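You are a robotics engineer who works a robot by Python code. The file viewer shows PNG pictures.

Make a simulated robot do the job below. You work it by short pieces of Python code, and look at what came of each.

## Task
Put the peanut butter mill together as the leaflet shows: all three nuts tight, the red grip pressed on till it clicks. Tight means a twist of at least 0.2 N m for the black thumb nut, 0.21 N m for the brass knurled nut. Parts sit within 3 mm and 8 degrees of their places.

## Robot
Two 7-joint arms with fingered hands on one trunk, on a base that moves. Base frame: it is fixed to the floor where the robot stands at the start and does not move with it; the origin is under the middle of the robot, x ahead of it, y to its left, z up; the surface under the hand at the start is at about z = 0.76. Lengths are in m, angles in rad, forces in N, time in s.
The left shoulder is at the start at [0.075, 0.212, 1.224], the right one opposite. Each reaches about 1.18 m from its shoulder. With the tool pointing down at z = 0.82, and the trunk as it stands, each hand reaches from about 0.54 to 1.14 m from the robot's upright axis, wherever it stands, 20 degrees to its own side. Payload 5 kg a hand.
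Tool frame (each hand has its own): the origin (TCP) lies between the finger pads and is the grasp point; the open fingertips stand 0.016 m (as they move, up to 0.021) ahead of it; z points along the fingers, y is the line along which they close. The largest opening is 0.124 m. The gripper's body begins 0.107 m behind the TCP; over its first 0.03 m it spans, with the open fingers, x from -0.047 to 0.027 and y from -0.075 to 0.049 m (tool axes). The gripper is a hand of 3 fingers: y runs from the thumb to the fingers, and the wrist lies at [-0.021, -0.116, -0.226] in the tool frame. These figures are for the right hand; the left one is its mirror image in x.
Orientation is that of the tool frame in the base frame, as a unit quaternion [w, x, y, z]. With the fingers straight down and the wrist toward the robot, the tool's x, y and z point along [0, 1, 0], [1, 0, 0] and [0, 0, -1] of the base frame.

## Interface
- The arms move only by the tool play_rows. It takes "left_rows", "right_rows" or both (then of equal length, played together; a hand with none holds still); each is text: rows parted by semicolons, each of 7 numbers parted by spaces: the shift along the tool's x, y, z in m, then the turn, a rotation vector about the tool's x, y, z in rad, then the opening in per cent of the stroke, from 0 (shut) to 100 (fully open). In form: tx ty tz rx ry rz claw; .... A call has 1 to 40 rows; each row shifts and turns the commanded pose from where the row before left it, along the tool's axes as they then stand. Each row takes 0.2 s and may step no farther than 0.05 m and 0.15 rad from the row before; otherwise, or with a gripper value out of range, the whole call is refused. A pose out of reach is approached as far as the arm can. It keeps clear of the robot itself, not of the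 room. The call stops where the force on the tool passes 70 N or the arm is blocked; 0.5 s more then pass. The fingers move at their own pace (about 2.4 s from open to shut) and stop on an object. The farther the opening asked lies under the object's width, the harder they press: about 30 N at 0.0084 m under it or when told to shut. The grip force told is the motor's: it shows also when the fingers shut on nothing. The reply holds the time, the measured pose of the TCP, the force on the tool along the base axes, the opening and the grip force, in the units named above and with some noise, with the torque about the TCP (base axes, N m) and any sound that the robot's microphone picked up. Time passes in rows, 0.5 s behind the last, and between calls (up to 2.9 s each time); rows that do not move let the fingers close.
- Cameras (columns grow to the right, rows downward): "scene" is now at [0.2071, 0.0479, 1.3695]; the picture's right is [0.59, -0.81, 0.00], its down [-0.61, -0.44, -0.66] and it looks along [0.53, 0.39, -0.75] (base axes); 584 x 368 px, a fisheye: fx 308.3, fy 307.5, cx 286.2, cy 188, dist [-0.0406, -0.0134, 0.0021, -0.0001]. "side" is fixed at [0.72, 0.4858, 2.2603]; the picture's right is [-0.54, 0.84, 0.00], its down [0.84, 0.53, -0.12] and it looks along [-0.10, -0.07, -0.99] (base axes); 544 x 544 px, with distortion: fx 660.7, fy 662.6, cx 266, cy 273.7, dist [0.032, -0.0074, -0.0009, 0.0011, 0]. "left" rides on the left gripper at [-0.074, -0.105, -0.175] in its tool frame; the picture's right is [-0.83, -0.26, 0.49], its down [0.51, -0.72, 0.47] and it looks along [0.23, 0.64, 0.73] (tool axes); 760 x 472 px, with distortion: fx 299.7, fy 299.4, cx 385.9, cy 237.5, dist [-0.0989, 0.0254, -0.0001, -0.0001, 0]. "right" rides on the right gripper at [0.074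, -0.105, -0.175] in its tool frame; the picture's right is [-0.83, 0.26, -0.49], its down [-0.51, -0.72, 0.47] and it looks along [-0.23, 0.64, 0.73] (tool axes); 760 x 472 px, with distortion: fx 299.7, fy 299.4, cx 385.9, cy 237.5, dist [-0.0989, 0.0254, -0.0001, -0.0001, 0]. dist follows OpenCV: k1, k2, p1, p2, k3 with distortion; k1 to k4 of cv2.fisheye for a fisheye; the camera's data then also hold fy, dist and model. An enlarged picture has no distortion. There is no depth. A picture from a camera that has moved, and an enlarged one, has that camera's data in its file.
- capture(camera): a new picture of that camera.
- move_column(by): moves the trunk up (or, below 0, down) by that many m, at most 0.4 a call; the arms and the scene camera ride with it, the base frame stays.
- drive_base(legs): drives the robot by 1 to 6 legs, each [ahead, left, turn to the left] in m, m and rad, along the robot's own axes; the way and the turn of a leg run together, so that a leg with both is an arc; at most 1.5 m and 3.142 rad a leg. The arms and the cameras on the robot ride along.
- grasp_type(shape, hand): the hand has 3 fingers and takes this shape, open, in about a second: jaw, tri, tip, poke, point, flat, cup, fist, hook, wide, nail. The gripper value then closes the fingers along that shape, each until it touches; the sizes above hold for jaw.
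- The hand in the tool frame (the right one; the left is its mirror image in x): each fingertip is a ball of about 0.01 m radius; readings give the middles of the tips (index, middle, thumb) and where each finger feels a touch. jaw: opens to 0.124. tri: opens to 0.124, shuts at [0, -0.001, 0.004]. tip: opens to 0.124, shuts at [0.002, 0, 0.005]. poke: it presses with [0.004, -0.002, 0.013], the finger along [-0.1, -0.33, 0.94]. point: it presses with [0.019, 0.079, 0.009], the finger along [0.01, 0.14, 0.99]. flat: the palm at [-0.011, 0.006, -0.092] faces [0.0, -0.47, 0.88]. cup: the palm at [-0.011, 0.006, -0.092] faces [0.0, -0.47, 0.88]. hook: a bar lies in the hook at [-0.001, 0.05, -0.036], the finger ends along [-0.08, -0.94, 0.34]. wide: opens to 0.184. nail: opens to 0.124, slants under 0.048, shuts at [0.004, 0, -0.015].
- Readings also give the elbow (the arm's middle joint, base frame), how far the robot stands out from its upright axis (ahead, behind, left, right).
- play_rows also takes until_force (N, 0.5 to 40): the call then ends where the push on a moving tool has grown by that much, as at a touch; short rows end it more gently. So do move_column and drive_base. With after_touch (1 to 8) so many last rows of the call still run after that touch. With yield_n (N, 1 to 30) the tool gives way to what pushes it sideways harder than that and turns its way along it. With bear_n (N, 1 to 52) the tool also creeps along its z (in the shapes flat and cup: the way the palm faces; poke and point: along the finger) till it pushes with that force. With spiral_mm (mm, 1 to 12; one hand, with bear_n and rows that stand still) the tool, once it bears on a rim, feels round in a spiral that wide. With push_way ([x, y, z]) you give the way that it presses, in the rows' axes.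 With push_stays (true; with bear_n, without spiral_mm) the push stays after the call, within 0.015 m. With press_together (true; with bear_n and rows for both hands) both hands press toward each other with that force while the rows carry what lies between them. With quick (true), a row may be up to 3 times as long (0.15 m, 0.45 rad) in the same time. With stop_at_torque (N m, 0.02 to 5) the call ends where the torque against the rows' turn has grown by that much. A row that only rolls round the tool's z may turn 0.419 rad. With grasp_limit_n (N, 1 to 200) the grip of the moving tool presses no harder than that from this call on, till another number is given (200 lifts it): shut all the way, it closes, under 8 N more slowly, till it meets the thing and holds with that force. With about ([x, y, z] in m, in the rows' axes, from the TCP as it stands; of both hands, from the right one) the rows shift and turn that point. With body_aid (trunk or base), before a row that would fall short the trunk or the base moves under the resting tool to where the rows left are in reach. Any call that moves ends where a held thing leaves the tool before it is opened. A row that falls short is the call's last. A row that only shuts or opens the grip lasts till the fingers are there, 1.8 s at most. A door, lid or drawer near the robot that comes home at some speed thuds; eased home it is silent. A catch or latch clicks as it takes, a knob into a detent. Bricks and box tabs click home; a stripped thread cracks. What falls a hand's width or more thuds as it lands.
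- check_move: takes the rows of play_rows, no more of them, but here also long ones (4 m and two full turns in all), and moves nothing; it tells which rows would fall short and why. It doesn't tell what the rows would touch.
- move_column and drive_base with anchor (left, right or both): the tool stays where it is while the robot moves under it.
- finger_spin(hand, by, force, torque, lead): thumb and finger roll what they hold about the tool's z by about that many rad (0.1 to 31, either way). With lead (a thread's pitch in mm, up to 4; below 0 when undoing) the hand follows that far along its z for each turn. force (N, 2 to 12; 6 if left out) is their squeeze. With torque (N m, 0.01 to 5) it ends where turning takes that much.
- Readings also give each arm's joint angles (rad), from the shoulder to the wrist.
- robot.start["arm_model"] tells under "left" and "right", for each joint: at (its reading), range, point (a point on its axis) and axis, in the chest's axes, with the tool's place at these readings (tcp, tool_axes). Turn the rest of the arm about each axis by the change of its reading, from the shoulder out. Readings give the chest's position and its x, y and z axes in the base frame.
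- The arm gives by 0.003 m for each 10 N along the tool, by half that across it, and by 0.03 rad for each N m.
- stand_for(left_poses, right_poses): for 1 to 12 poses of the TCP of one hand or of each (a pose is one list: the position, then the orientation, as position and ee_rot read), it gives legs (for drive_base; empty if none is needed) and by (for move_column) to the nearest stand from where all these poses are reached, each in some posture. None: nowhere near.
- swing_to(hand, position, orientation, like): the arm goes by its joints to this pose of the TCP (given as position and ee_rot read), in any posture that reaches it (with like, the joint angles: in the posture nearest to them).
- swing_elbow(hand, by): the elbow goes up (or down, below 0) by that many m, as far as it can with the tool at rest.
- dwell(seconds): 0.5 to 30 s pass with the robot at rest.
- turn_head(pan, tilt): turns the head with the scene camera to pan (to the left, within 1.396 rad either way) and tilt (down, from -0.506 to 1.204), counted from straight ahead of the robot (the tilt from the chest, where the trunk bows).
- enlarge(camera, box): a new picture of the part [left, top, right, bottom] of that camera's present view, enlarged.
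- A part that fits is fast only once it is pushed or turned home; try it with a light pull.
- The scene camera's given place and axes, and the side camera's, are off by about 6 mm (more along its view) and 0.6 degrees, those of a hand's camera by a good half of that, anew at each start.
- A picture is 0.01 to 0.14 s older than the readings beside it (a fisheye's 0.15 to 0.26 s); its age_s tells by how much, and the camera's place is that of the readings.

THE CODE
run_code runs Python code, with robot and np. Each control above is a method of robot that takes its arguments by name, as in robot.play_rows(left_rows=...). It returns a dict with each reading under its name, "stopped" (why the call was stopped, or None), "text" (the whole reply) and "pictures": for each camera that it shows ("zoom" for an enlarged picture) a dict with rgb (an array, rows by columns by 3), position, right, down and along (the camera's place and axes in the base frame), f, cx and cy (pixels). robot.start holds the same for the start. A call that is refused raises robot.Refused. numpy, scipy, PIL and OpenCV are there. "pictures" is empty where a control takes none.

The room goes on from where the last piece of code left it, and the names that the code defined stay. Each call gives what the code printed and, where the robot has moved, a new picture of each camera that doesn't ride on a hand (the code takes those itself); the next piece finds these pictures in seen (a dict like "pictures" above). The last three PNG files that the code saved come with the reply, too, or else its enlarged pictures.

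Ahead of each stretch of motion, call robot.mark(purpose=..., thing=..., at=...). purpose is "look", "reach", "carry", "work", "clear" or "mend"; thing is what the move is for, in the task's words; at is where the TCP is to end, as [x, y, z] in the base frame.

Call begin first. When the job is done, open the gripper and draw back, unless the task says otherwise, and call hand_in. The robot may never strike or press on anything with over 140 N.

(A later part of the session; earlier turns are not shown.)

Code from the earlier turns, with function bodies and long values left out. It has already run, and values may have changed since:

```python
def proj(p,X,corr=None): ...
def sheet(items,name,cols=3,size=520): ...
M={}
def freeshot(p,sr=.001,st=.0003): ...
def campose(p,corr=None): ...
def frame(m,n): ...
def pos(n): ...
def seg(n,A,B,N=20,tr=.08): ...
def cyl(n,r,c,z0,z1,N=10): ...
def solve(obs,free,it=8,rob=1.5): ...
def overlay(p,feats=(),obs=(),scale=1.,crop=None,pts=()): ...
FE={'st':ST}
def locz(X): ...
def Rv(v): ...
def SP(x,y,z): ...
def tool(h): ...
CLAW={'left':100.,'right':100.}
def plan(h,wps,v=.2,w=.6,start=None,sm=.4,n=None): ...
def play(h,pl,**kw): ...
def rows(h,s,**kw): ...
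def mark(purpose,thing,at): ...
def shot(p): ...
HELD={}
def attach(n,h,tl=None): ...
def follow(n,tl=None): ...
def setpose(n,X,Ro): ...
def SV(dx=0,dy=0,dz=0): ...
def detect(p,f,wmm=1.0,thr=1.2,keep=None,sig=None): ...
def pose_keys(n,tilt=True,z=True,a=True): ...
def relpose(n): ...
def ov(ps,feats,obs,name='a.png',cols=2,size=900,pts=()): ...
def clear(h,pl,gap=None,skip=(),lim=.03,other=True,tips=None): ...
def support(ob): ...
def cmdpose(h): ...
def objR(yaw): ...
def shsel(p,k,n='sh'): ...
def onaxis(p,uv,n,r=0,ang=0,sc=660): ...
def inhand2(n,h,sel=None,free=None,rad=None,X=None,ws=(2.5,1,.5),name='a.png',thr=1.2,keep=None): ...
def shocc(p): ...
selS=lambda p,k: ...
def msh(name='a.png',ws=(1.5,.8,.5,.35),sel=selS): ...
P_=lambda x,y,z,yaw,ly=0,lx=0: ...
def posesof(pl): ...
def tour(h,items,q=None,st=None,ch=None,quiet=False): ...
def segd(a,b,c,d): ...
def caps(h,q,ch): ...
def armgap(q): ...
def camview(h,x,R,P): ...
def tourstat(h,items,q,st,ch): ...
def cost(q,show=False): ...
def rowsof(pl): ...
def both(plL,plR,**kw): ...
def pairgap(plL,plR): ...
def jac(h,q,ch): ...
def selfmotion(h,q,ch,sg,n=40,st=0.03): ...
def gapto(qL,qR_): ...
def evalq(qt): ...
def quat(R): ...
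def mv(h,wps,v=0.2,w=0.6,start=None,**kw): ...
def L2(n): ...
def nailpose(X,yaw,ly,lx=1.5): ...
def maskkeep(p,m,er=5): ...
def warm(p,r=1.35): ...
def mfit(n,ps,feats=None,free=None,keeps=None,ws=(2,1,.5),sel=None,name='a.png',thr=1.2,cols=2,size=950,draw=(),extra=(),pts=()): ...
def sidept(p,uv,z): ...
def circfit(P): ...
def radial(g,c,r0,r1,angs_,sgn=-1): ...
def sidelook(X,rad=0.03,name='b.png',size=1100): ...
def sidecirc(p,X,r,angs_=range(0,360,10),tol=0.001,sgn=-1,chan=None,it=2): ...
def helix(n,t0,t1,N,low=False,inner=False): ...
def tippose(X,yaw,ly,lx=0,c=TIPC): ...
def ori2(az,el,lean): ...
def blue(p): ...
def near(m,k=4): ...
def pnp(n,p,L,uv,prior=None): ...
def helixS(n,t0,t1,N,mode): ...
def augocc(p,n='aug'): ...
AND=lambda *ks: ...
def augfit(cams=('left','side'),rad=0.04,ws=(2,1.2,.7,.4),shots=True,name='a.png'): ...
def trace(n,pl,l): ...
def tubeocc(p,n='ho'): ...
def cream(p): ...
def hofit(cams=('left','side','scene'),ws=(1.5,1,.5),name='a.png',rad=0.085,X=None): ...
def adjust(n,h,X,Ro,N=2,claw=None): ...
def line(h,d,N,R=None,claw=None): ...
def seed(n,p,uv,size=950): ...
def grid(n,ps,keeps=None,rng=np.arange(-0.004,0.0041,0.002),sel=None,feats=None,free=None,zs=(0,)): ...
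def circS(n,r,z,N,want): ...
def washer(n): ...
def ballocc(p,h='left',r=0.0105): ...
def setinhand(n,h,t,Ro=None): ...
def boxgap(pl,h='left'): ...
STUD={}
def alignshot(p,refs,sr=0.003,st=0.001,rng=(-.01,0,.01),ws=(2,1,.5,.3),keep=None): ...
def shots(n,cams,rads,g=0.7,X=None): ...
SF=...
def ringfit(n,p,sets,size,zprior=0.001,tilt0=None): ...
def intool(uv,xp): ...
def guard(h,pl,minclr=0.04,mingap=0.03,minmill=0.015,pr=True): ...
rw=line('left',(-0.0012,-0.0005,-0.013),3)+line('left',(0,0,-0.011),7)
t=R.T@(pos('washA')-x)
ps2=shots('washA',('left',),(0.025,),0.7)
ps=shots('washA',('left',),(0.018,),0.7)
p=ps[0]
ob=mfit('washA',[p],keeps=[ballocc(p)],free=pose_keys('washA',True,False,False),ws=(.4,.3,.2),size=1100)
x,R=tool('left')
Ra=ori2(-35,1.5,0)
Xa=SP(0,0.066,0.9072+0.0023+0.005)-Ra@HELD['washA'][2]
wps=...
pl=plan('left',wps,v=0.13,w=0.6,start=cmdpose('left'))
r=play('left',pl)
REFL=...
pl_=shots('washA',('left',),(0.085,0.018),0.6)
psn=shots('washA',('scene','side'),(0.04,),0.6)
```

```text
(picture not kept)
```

```python
REFL['L']=seg('st',(-0.018,'st.hy',0),(-0.031,'st.hy',0),6,0.0)
def washfit(n,stud,refsL,refsS,name='a.png'):
    pl_=shots(n,('left',),(0.085,0.018),0.6); psn=shots(n,('scene',),(0.04,),0.6)
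    o1=alignshot(pl_[0],refsL,0.002,0.002)
    o2=alignshot(psn[0],refsS,0.002,0.0005)
    p=pl_[1]
    ob=grid(n,[p],keeps=[ballocc(p)],rng=(-0.001,0,0.001),sel=lambda p,k:k in('ro','ri','oc','ib'))
    ob=mfit(n,[p,psn[0]],keeps=[ballocc(p),ballocc(psn[0])],free=pose_keys(n,True,True,False),ws=(.5,.3,.25),sel=lambda p,k:k in('ro','ri','oc','ib') if p['cam']=='left' else k in('ro','ri'),name=None)
    x,R=tool('left'); print('in tool',R.T@(pos(n)-x),'cam',locz(campose(p)[1]))
    fs=list(FE[n].values())[:2]+list(SF['s'+stud].values()); c=proj(psn[0],pos(n)[None])[0]
    sheet([overlay(p,fs,ob,1.25),overlay(psn[0],fs,ob,7.0,[int(c[0]-65),int(c[1]-50),int(c[0]+65),int(c[1]+80)])],name,2,950)
    d=STUD[stud]-L2(n); print('to stud',d*1000); return d
refsS=[REFL['near'],seg('st',(0.02,'st.hy',0),(-0.031,'st.hy',0),16,0.0),FE['ho']['ro'],FE['ho']['ri'],SF['sL']['cy']]
d=washfit('washA','L',list(REFL.values()),refsS)
```

```text
align left support 106 of 144 [ 1.2  2.4 -0.6  0.2  0.1  1.3] res 0.76
align scene support 110 of 176 [ 0.2 -0.1  0.  -0.2  0.   0.9] res 1.05
support 33 res 0.90
washA at [0.0011 0.0668 0.9135] yaw 29.29 top leans (x,y) deg [0.69 0.35]
res 1.51 n 94
washA at [0.0005 0.0669 0.9147] yaw 29.29 top leans (x,y) deg [ 0.87 -3.48]
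in tool [-0.005  -0.0021 -0.008 ] cam [-0.125   0.0775  1.0784]
to stud [-0.2187 -0.9186 -7.4948]
at 353 s; pictures: a.png
```

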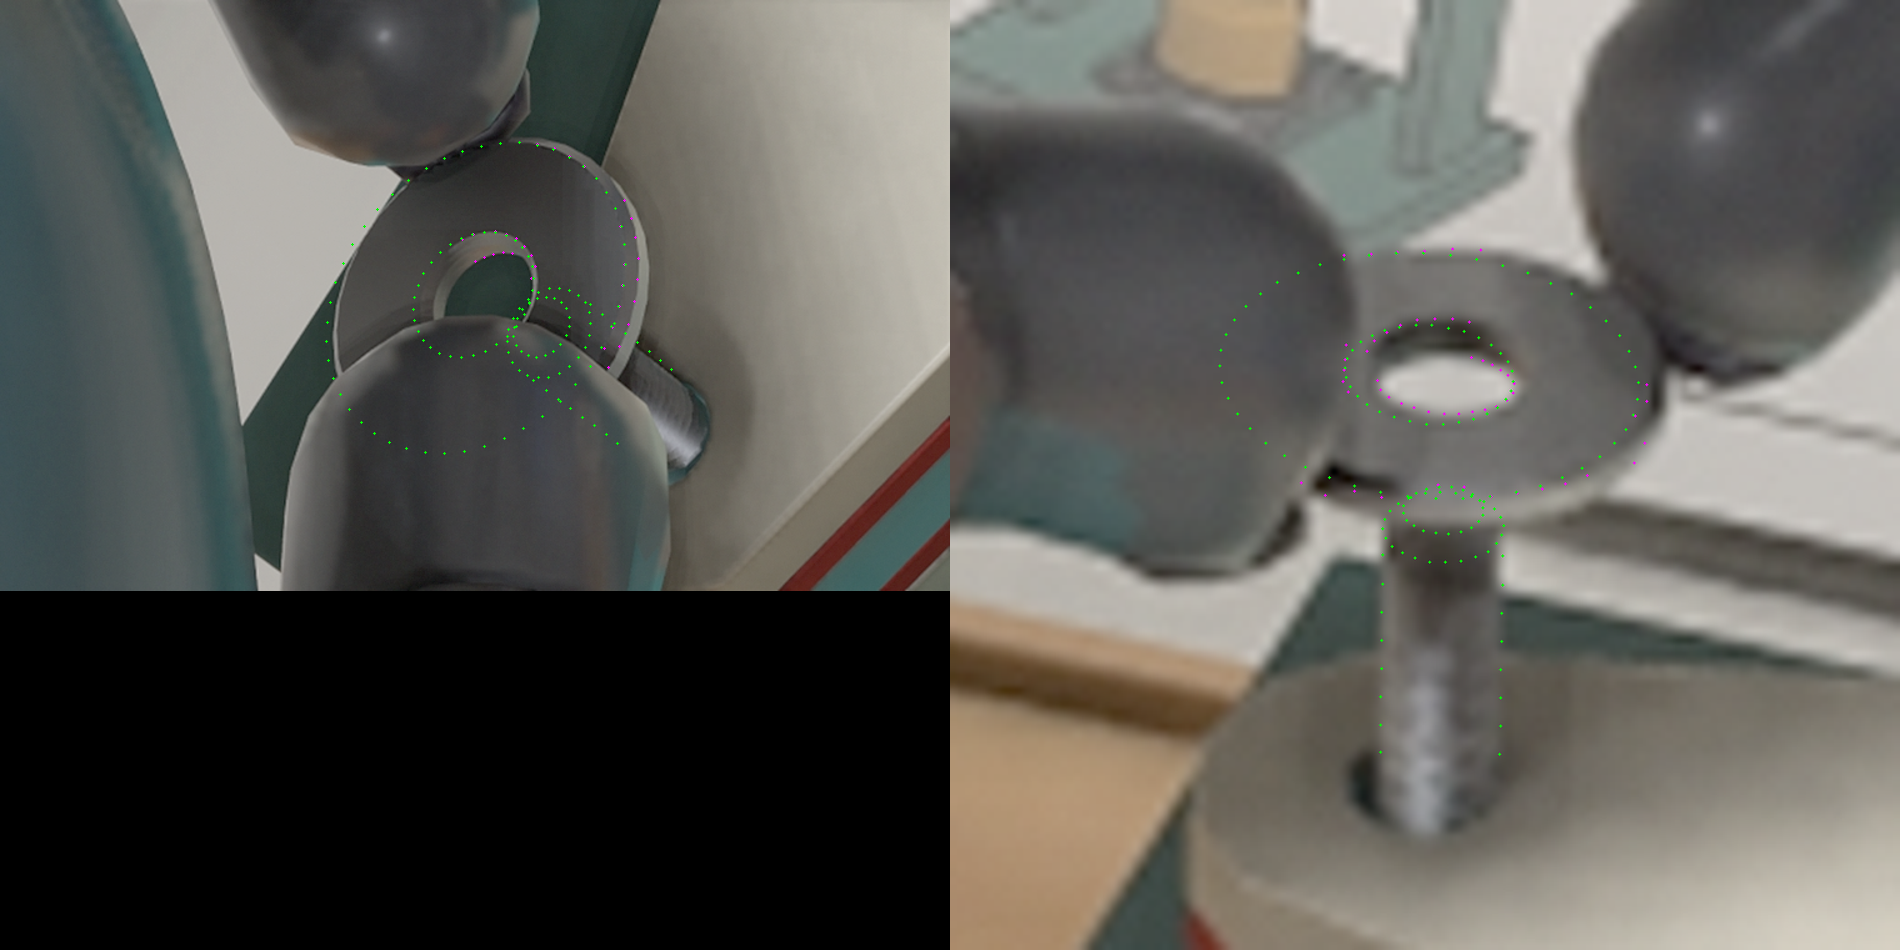

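```python
setpose('washA',SP(0.0005,0.0661,0.9146),objR(0))
def washfit(n,stud,refsL,refsS,name='a.png',multi=True):
    pl_=shots(n,('left',),(0.085,0.018),0.6); psn=shots(n,('scene',),(0.04,),0.6)
    o1=alignshot(pl_[0],refsL,0.002,0.002)
    o2=alignshot(psn[0],refsS,0.002,0.0005)
    p=pl_[1]; best=None; R0_,o0=frame(M,n); ps=[p,psn[0]]; kp=[ballocc(p),ballocc(psn[0])]
    sel=lambda p,k:k in('ro','ri','oc','ob','ib') if p['cam']=='left' else k in('ro',)
    for dx in (-0.0006,0,0.0006):
      for dy in (-0.0006,0,0.0006):
        setpose(n,o0+SV(dx,dy,0),R0_)
        for w,fr in ((.35,pose_keys(n,False,False,False)),(.3,pose_keys(n,True,True,False)),(.2,pose_keys(n,True,True,False))):
            ob=[detect(p_,f,w,1.2,kp[i]) for i,p_ in enumerate(ps) for k,f in FE[n].items() if sel(p_,k)]; e=solve(ob,fr,it=3)
        s_=support(ob)
        if best is None or s_>best[0]: best=(s_,frame(M,n),ob,e)
    setpose(n,best[1][1],best[1][0]); ob=best[2]; print('support %.0f res %.2f'%(best[0],best[3])); relpose(n)
    x,R=tool('left'); print('in tool',R.T@(pos(n)-x),'cam',locz(campose(p)[1]))
    fs=list(FE[n].values())[:2]+list(SF['s'+stud].values()); c=proj(psn[0],pos(n)[None])[0]
    sheet([overlay(p,fs,ob,1.25),overlay(psn[0],fs,ob,7.0,[int(c[0]-65),int(c[1]-50),int(c[0]+65),int(c[1]+80)])],name,2,950)
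    d=STUD[stud]-L2(n); print('to stud',d*1000); return d
d=washfit('washA','L',list(REFL.values()),refsS)
```

```text
align left support 108 of 146 [ 1.2  2.3 -0.7  0.2  0.1  1.3] res 0.70
align scene support 110 of 176 [ 0.2 -0.1  0.  -0.2  0.   0.9] res 1.03
support 47 res 1.12
washA at [0.0006 0.0669 0.9144] yaw 0.00 top leans (x,y) deg [ 0.63 -3.34]
in tool [-0.0049 -0.0019 -0.0077] cam [-0.125   0.0775  1.0784]
to stud [-0.383  -0.8946 -7.2303]
at 353 s; pictures: a.png
```

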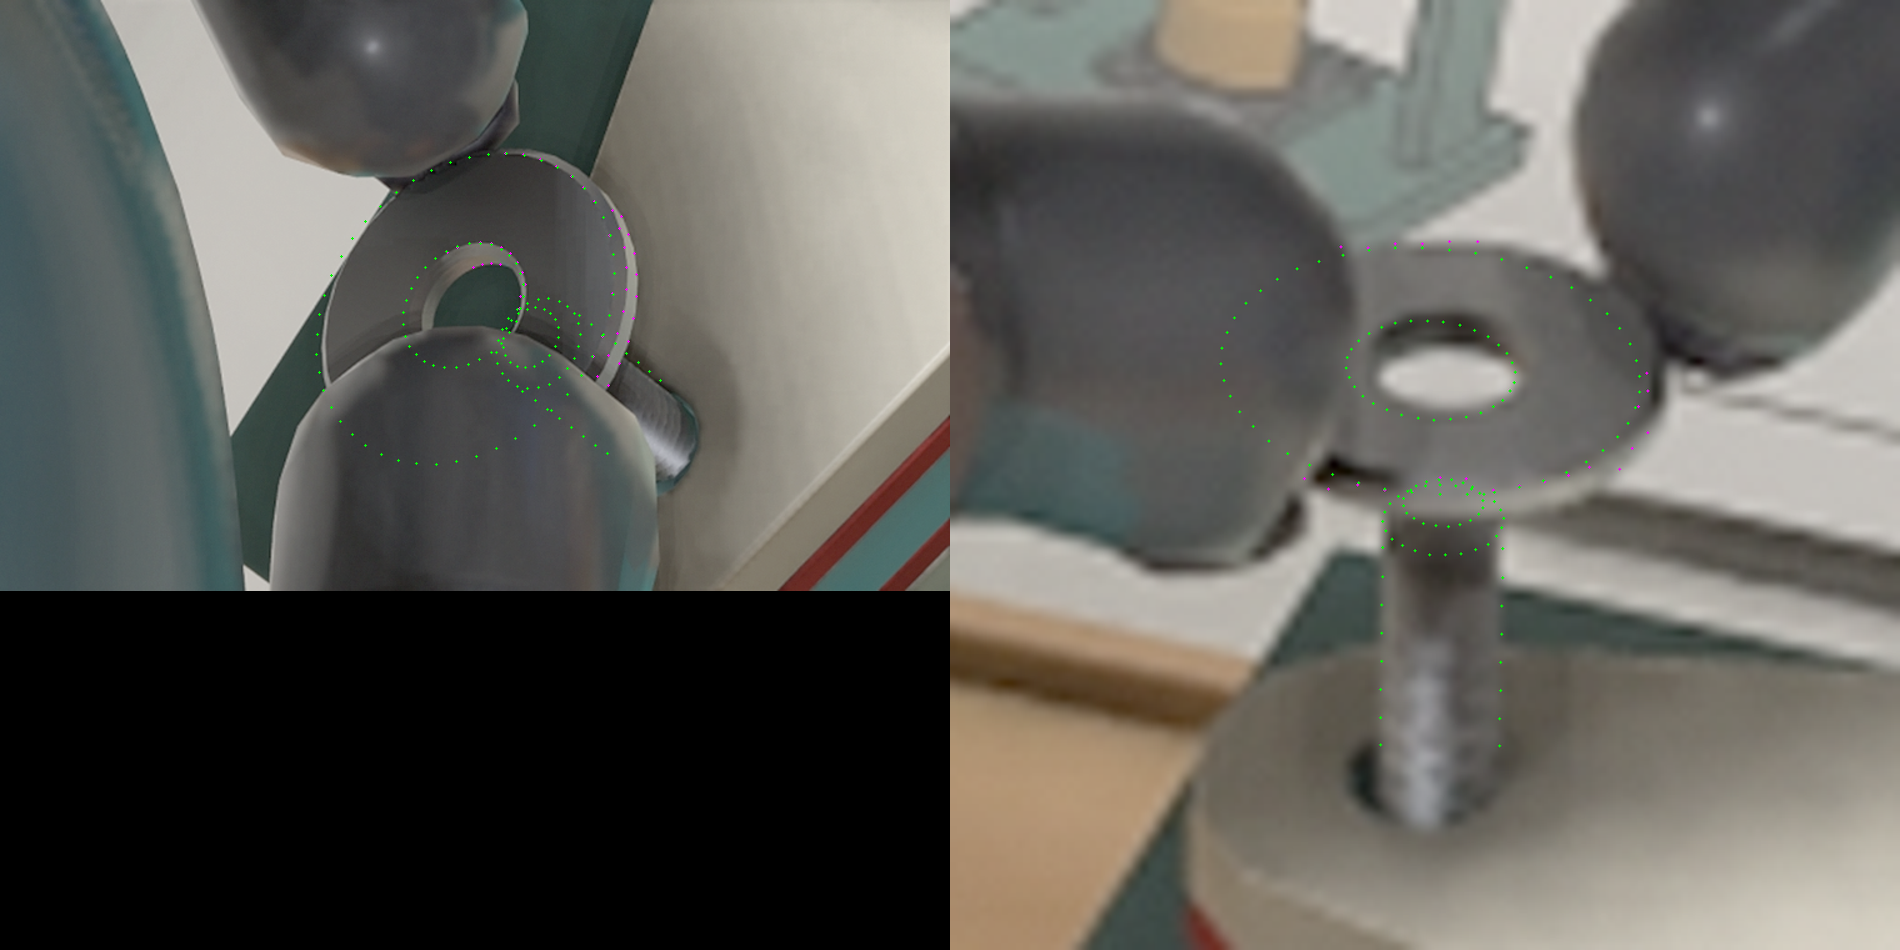

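```python
attach('washA','left')
r=rows('left',';'.join(line('left',(-0.0003,-0.0002,-0.0034),3)),until_force=1.5)
follow('washA')
def washfit2(n,stud,refsL,refsS,name='a.png'):
    pl_=shots(n,('left',),(0.085,0.018),0.6); psn=shots(n,('scene',),(0.04,),0.6)
    o1=alignshot(pl_[0],refsL,0.002,0.002); o2=alignshot(psn[0],refsS,0.002,0.0005)
    p=pl_[1]; keys=set(freeshot(p,.002,.002)); cy=cyl('s'+stud,0.003,(0,0),-0.016,-0.011,12)
    for w in (.9,.5):
        os_=[detect(p,cy,w,1.2,ballocc(p,r=0.0115))]
        for o in os_: o['sig']=o['sig']*0.4
        solve(o1+os_,lambda k:k in keys,it=3)
    print('stud pts',len(os_[0]['idx']),[round(M['%s_%d'%(shot(p),i)]*1000,1) for i in range(6)])
    R0_,o0=frame(M,n); best=None
    for dx in (-0.0012,-0.0006,0,0.0006,0.0012):
      for dy in (-0.0012,-0.0006,0,0.0006,0.0012):
        setpose(n,o0+SV(dx,dy,0),R0_)
        for w,fr in ((.35,pose_keys(n,False,False,False)),(.25,pose_keys(n,True,False,False))):
            ob=[detect(p,f,w,1.2,ballocc(p)) for k,f in FE[n].items()]; e=solve(ob,fr,it=3)
        s_=support(ob)
        if best is None or s_>best[0]: best=(s_,frame(M,n),ob,e)
    setpose(n,best[1][1],best[1][0]); ob=best[2]; print('support %.0f res %.2f'%(best[0],best[3])); relpose(n)
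    fs=list(FE[n].values())[:2]+list(SF['s'+stud].values()); c=proj(psn[0],pos(n)[None])[0]
    sheet([overlay(p,fs,ob+os_,1.25),overlay(psn[0],fs,[],7.0,[int(c[0]-65),int(c[1]-50),int(c[0]+65),int(c[1]+80)])],name,2,950)
    d=STUD[stud]-L2(n); print('to stud',d*1000,'cam',locz(campose(p)[1])); return d
d=washfit2('washA','L',list(REFL.values()),refsS)
```

```text
left t 353.4 at [0.0031 0.0699 0.9015] ang [-35.36   0.31   1.38] F [-1.1  0.4  0.3] T [0.01 0.01 0.04] gap 0.0118 grip 3.3
   tips [[-0.0042, 0.015, -0.0139], [0.013, -0.0043, -0.0649], [-0.0028, -0.02, -0.0165]] q [1.005, 0.949, -0.293, 1.726, 1.087, -1.246, -0.033] elb [-0.45  0.36  0.99] clr [0.125 0.599 0.21 ]
   ! left_touch: [[-0.0018, 0.0104, -0.0051], -, [-0.003, -0.0129, -0.0058]]
   ! left joints allow a turn about the tool's z of: [2.967, -1.571]
   ! stops so far: 1
align left support 103 of 136 [ 1.7  1.1 -0.2 -1.6 -0.4  1.7] res 0.65
align scene support 106 of 175 [ 0.3 -0.1  0.1 -0.2  0.   0.9] res 1.01
stud pts 11 [np.float64(2.1), np.float64(1.7), np.float64(-0.6), np.float64(-1.7), np.float64(-0.4), np.float64(1.8)]
support 25 res 1.37
washA at [-0.0004  0.0671  0.9092] yaw 0.00 top leans (x,y) deg [ 2.18 -3.22]
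to stud [ 0.6727 -1.1572 -1.9704] cam [-0.1251  0.0785  1.0742]
at 353 s; pictures: scene, side, a.png
```

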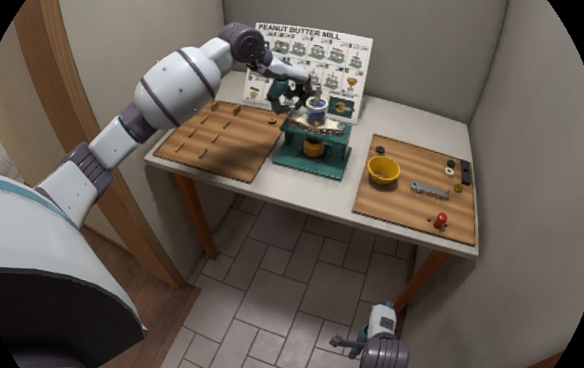

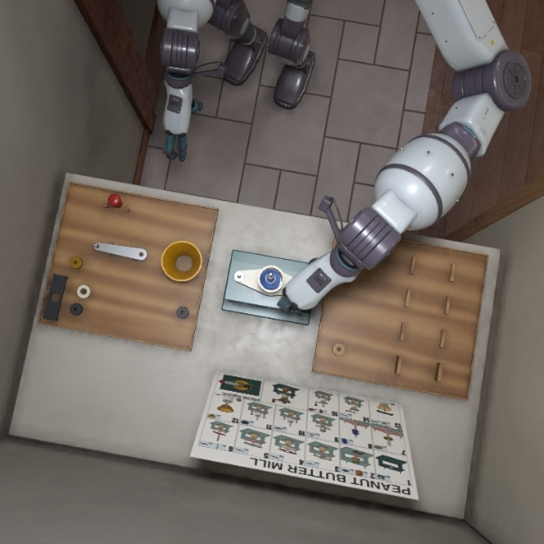

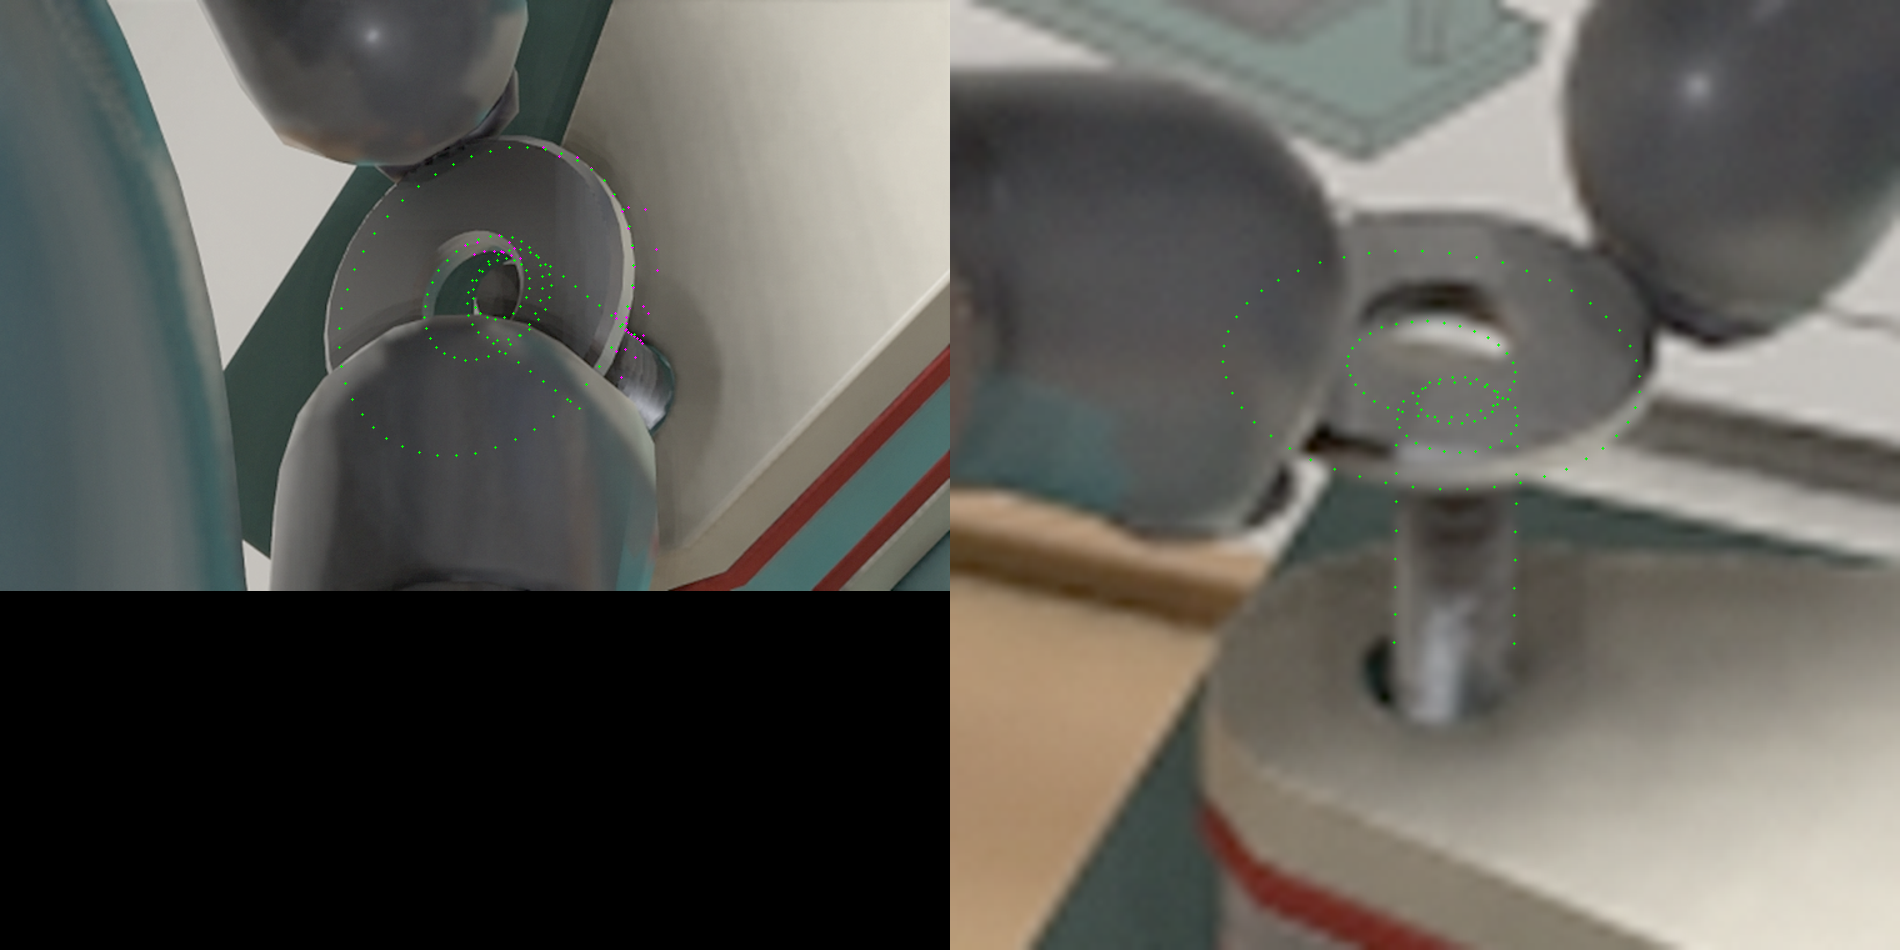

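```python
n='washA'
pl_=shots(n,('left',),(0.085,0.018),0.6); psn=shots(n,('scene',),(0.04,),0.6)
p=pl_[1]; ps=[p,psn[0]]; kp=[ballocc(p),ballocc(psn[0])]; best=None
sel=lambda p,k:k in('ro','ri','oc','ob','ib') if p['cam']=='left' else k in('ro','ob','ib')
for dx in (-0.001,0,0.001):
  for dy in (-0.0006,0,0.0006):
   for dz in (-0.0006,0,0.0006):
    setpose(n,SP(0.0003+dx,0.0675+dy,0.9108+dz),Rv(SV(1,0,0)*np.radians(2))@objR(0))
    for w,fr in ((.35,pose_keys(n,False,True,False)),(.3,pose_keys(n,True,True,False)),(.2,pose_keys(n,True,True,False))):
        ob=[detect(p_,f,w,1.2,kp[i]) for i,p_ in enumerate(ps) for k,f in FE[n].items() if sel(p_,k)]; e=solve(ob,fr,it=3)
    s_=support(ob)
    if best is None or s_>best[0]: best=(s_,frame(M,n),ob,e)
setpose(n,best[1][1],best[1][0]); ob=best[2]; print('support %.0f res %.2f'%(best[0],best[3])); relpose(n)
fs=list(FE[n].values())[:2]+list(SF['sL'].values()); c=proj(psn[0],pos(n)[None])[0]
sheet([overlay(p,fs,ob,1.25),overlay(psn[0],fs,ob,7.0,[int(c[0]-65),int(c[1]-50),int(c[0]+65),int(c[1]+80)])],'a.png',2,950)
d=STUD['L']-L2(n); print('to stud',d*1000)
```

```text
support 50 res 1.59
washA at [0.     0.0677 0.9109] yaw 0.00 top leans (x,y) deg [ 1.96 -5.51]
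to stud [ 0.2006 -1.7023 -3.7343]
at 353 s; pictures: a.png
```

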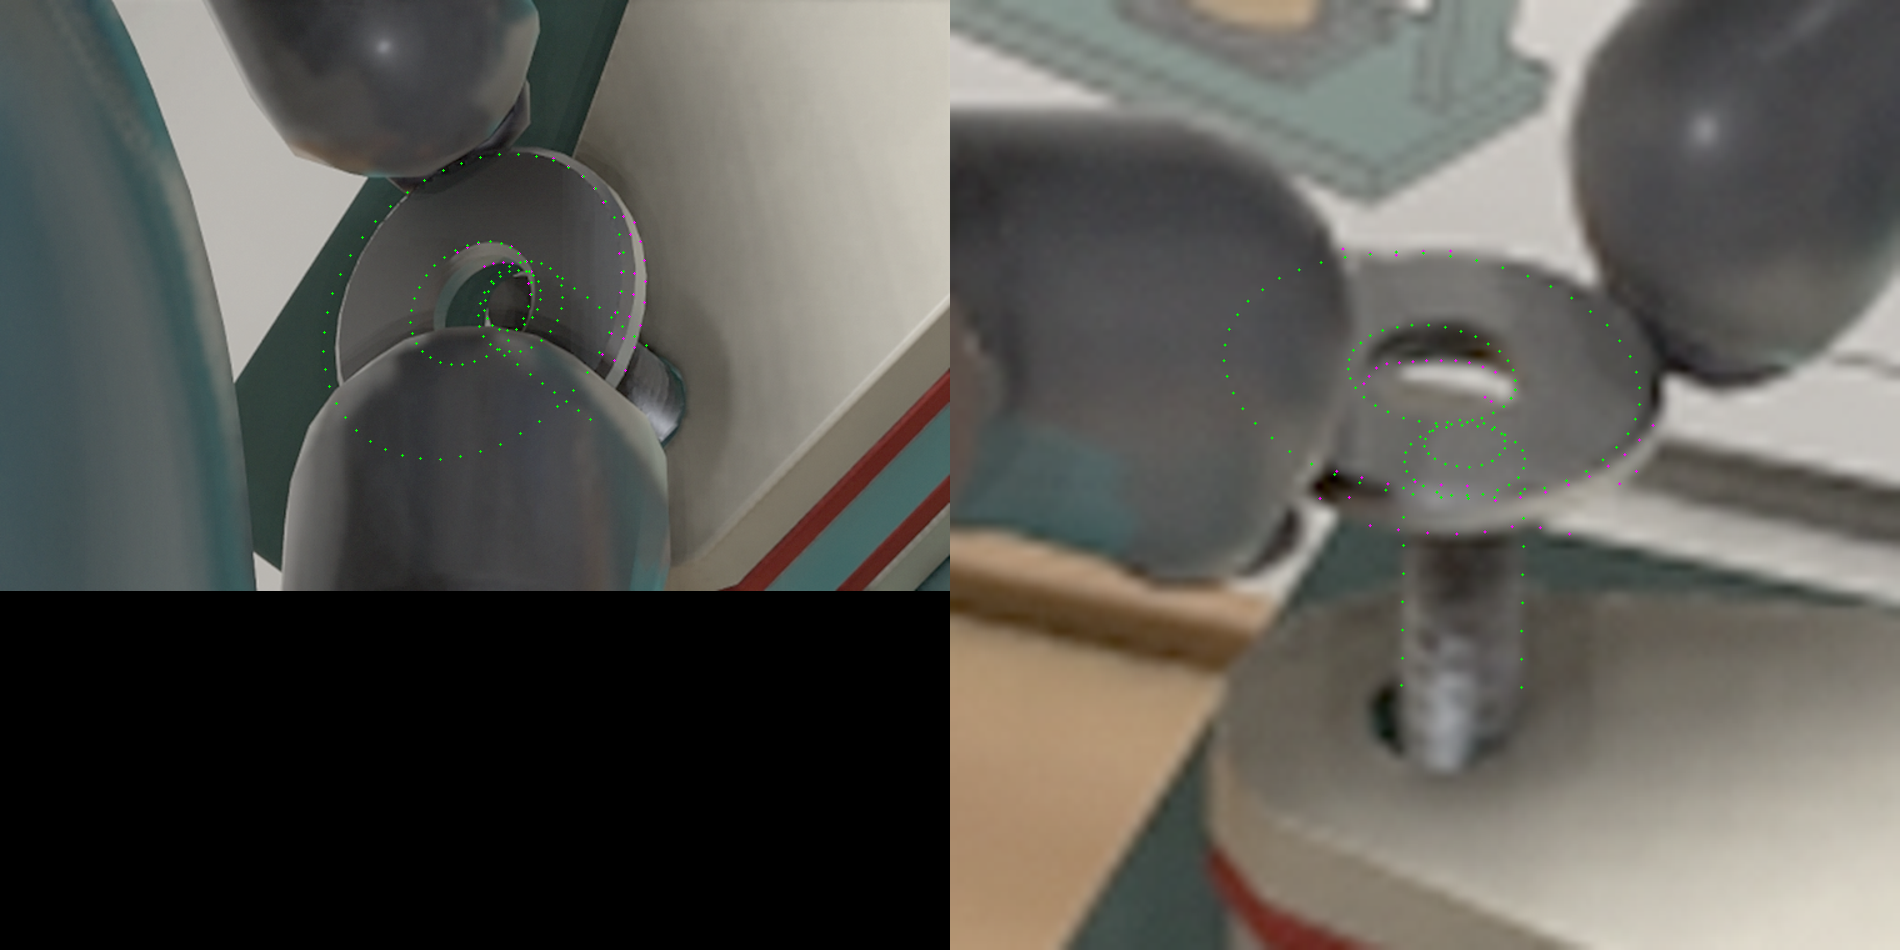

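```python
r=rows('left',';'.join(line('left',(0.0,-0.0011,-0.0005),2)))
setpose(n,SP(0.0001,0.066,0.9104),Rv(SV(1,0,0)*np.radians(2))@objR(0))
def quick(n,stud,refsL,refsS,name='a.png'):
    pl_=shots(n,('left',),(0.085,0.014),0.6); psn=shots(n,('scene',),(0.04,),0.6)
    o1=alignshot(pl_[0],refsL,0.002,0.002); o2=alignshot(psn[0],refsS,0.002,0.0005); print('cam',locz(campose(pl_[0])[1]))
    fs=list(FE[n].values())[:2]+list(SF['s'+stud].values()); c=proj(psn[0],pos(n)[None])[0]
    sheet([overlay(pl_[1],fs,[],1.25),overlay(psn[0],fs,[],7.0,[int(c[0]-65),int(c[1]-50),int(c[0]+65),int(c[1]+80)])],name,2,950); return pl_[1],psn[0]
p,p2=quick(n,'L',list(REFL.values()),refsS)
```

```text
left t 354.0 at [0.0039 0.0695 0.9   ] ang [-35.32   0.36   1.28] F [ 0.4 -1.1 -0.2] T [-0.01  0.03 -0.01] gap 0.0118 grip 3.1
   tips [[-0.0042, 0.015, -0.0139], [0.013, -0.0043, -0.0649], [-0.0028, -0.02, -0.0165]] q [1.004, 0.949, -0.293, 1.73, 1.084, -1.246, -0.03] elb [-0.45  0.36  0.99] clr [0.125 0.599 0.21 ]
   ! left_touch: [[-0.0029, 0.0091, -0.0051], -, [-0.0032, -0.0134, -0.0059]]
   ! left joints allow a turn about the tool's z of: [2.967, -1.571]
   ! stops so far: 1
align left support 108 of 140 [ 2.1  0.6  0.3 -0.2 -0.3  0.5] res 0.52
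align scene support 95 of 171 [ 0.2 -0.1  0.1 -0.1  0.1  0.9] res 1.39
cam [-0.1258  0.0774  1.0731]
at 354 s; pictures: scene, side, a.png
```

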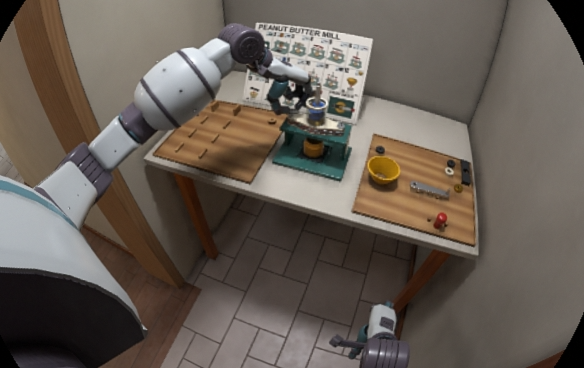

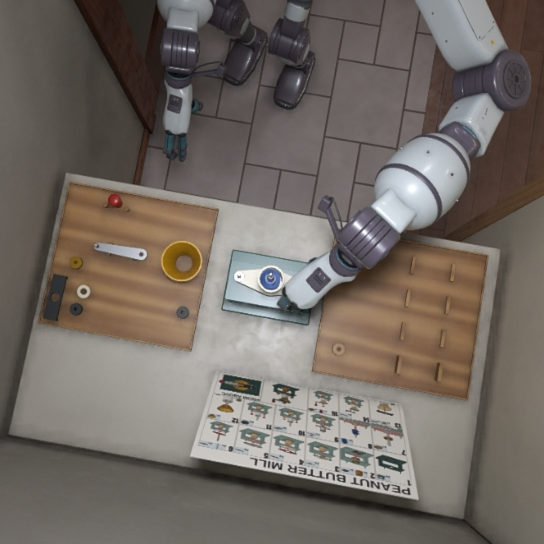

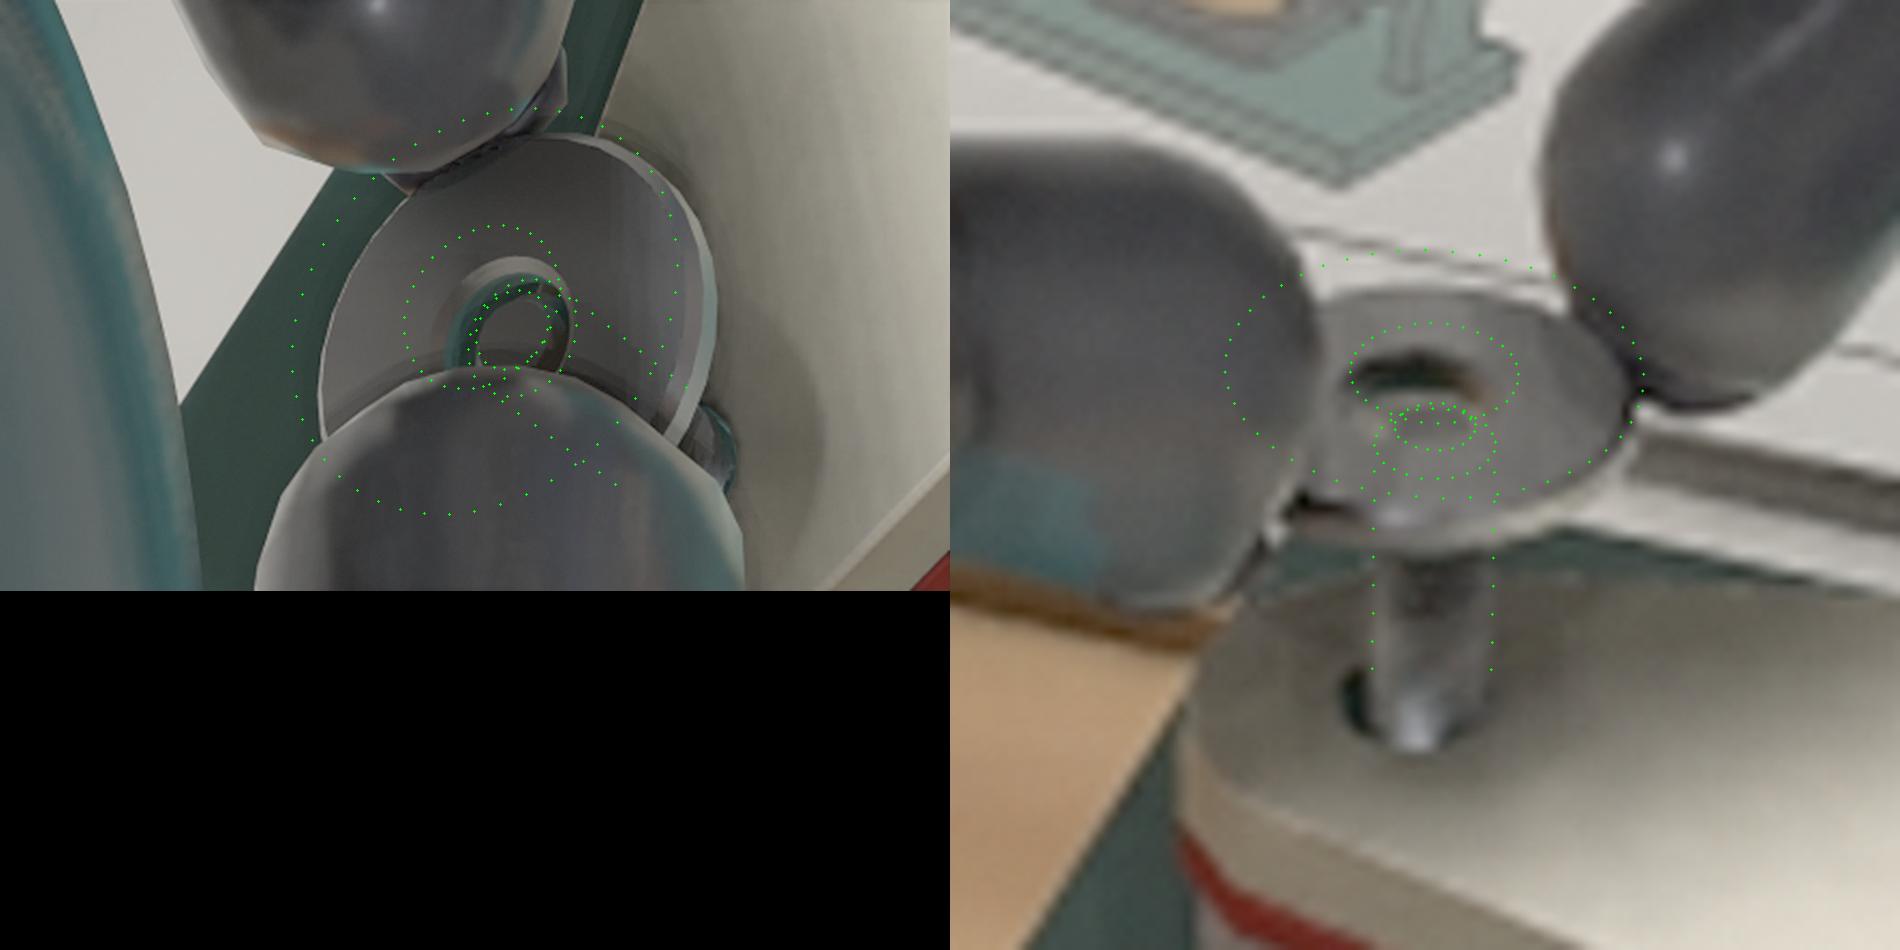

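```python
r=rows('left',';'.join(line('left',(0.0011,-0.0005,0.0003),3)))
setpose(n,SP(0.0002,0.066,0.9096),Rv(SV(1,0,0)*np.radians(2))@objR(0))
p,p2=quick(n,'L',list(REFL.values()),refsS)
```

```text
left t 354.6 at [0.0041 0.0694 0.9014] ang [-35.43   0.24   1.38] F [-1.2 -0.6 -1. ] T [0.04 0.02 0.01] gap 0.0116 grip 3.3
   tips [[-0.0042, 0.015, -0.0139], [0.013, -0.0043, -0.0649], [-0.0028, -0.02, -0.0165]] q [1.007, 0.948, -0.295, 1.726, 1.084, -1.246, -0.031] elb [-0.45  0.36  0.99] clr [0.125 0.599 0.21 ]
   ! left_touch: [[-0.0026, 0.0079, -0.0064], -, [-0.0033, -0.0135, -0.0051]]
   ! left joints allow a turn about the tool's z of: [2.967, -1.571]
   ! stops so far: 1
align left support 106 of 140 [ 1.7  1.5 -1.4 -0.2 -0.5  2. ] res 0.68
align scene support 96 of 173 [ 0.1 -0.1 -0.2 -0.1  0.1  0.8] res 1.32
cam [-0.1249  0.0769  1.0732]
at 355 s; pictures: scene, side, a.png
```

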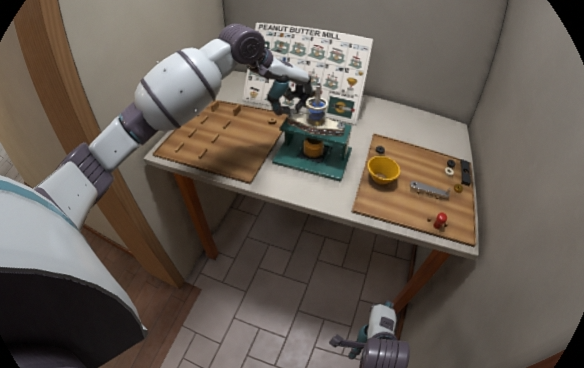

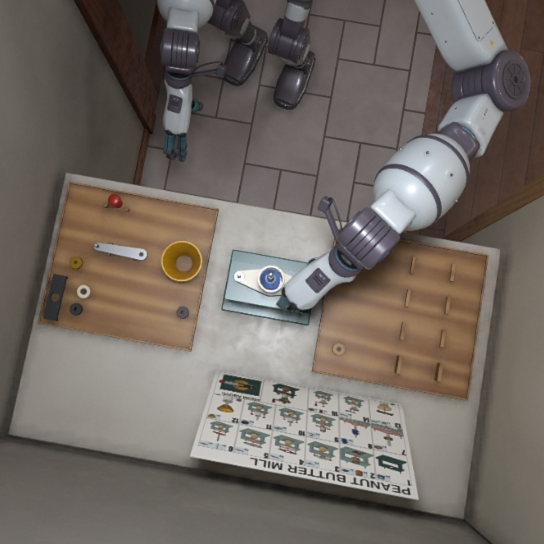

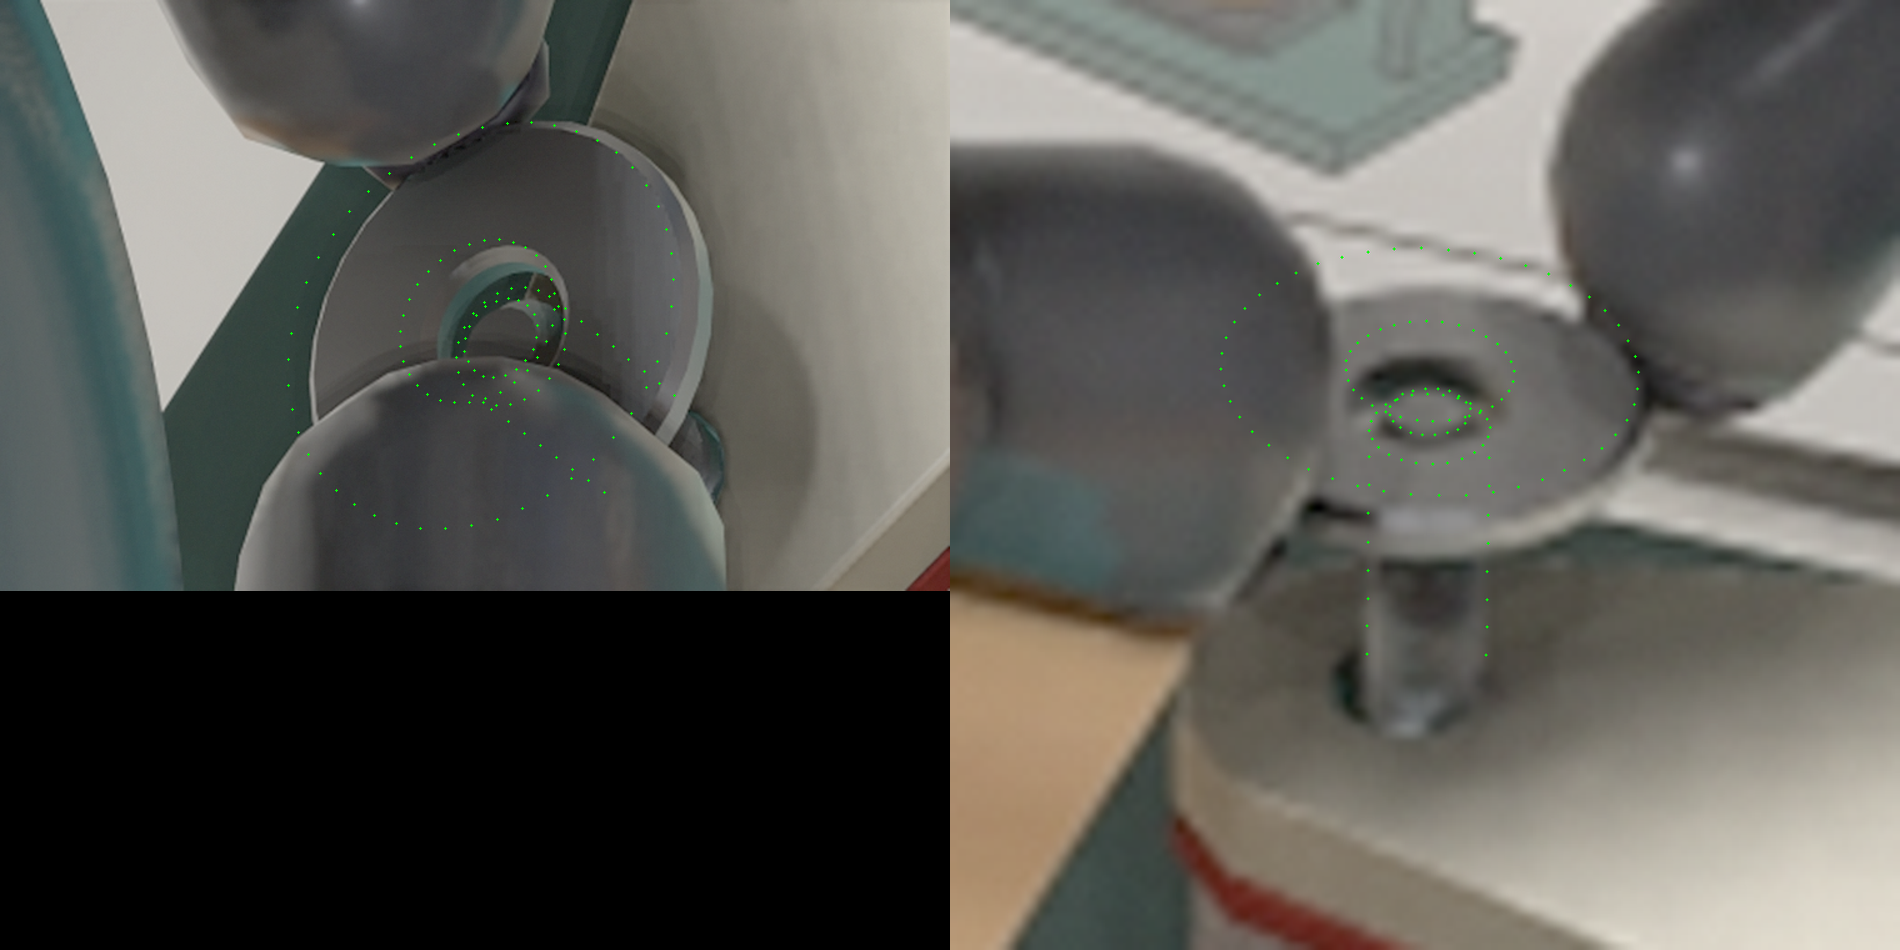

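```python
z0=locz(tool('left')[0])[2]
r=rows('left',';'.join(line('left',(0,0,-0.004),3)+line('left',(0,0,-0.008),4)+line('left',(0,0,-0.0035),3)),until_force=2.0)
print('went',locz(tool('left')[0])[2]-z0)
X=SP(0,0.066,0.895)
pl_=shots('washA',('left',),(0.02,),0.6,X=X); psn=shots('washA',('scene',),(0.03,),0.6,X=X)
sheet(pl_+psn,'a.png',2,950)
```

```text
left t 356.9 at [0.005  0.0684 0.8913] ang [-35.36   0.31   1.41] F [0.1 0.2 0.1] T [ 0.01 -0.03  0.02] gap 0.0115 grip 2.4
   tips [[-0.0042, 0.015, -0.0139], [0.013, -0.0043, -0.0649], [-0.0028, -0.02, -0.0165]] q [0.993, 0.942, -0.297, 1.721, 1.077, -1.23, -0.037] elb [-0.45  0.36  0.99] clr [0.127 0.599 0.203]
   ! left_touch: [[-0.0019, 0.008, -0.0066], -, [-0.0034, -0.0132, -0.0048]]
   ! left joints allow a turn about the tool's z of: [2.967, -1.571]
   ! stops so far: 1
   ! stopped in row 9 (left hand): the force on the tool changed by as much as was asked; the commanded pose now lies on the row's line, as far along as the tool got
went -0.010043327384510747
at 357 s; pictures: scene, side, a.png
```

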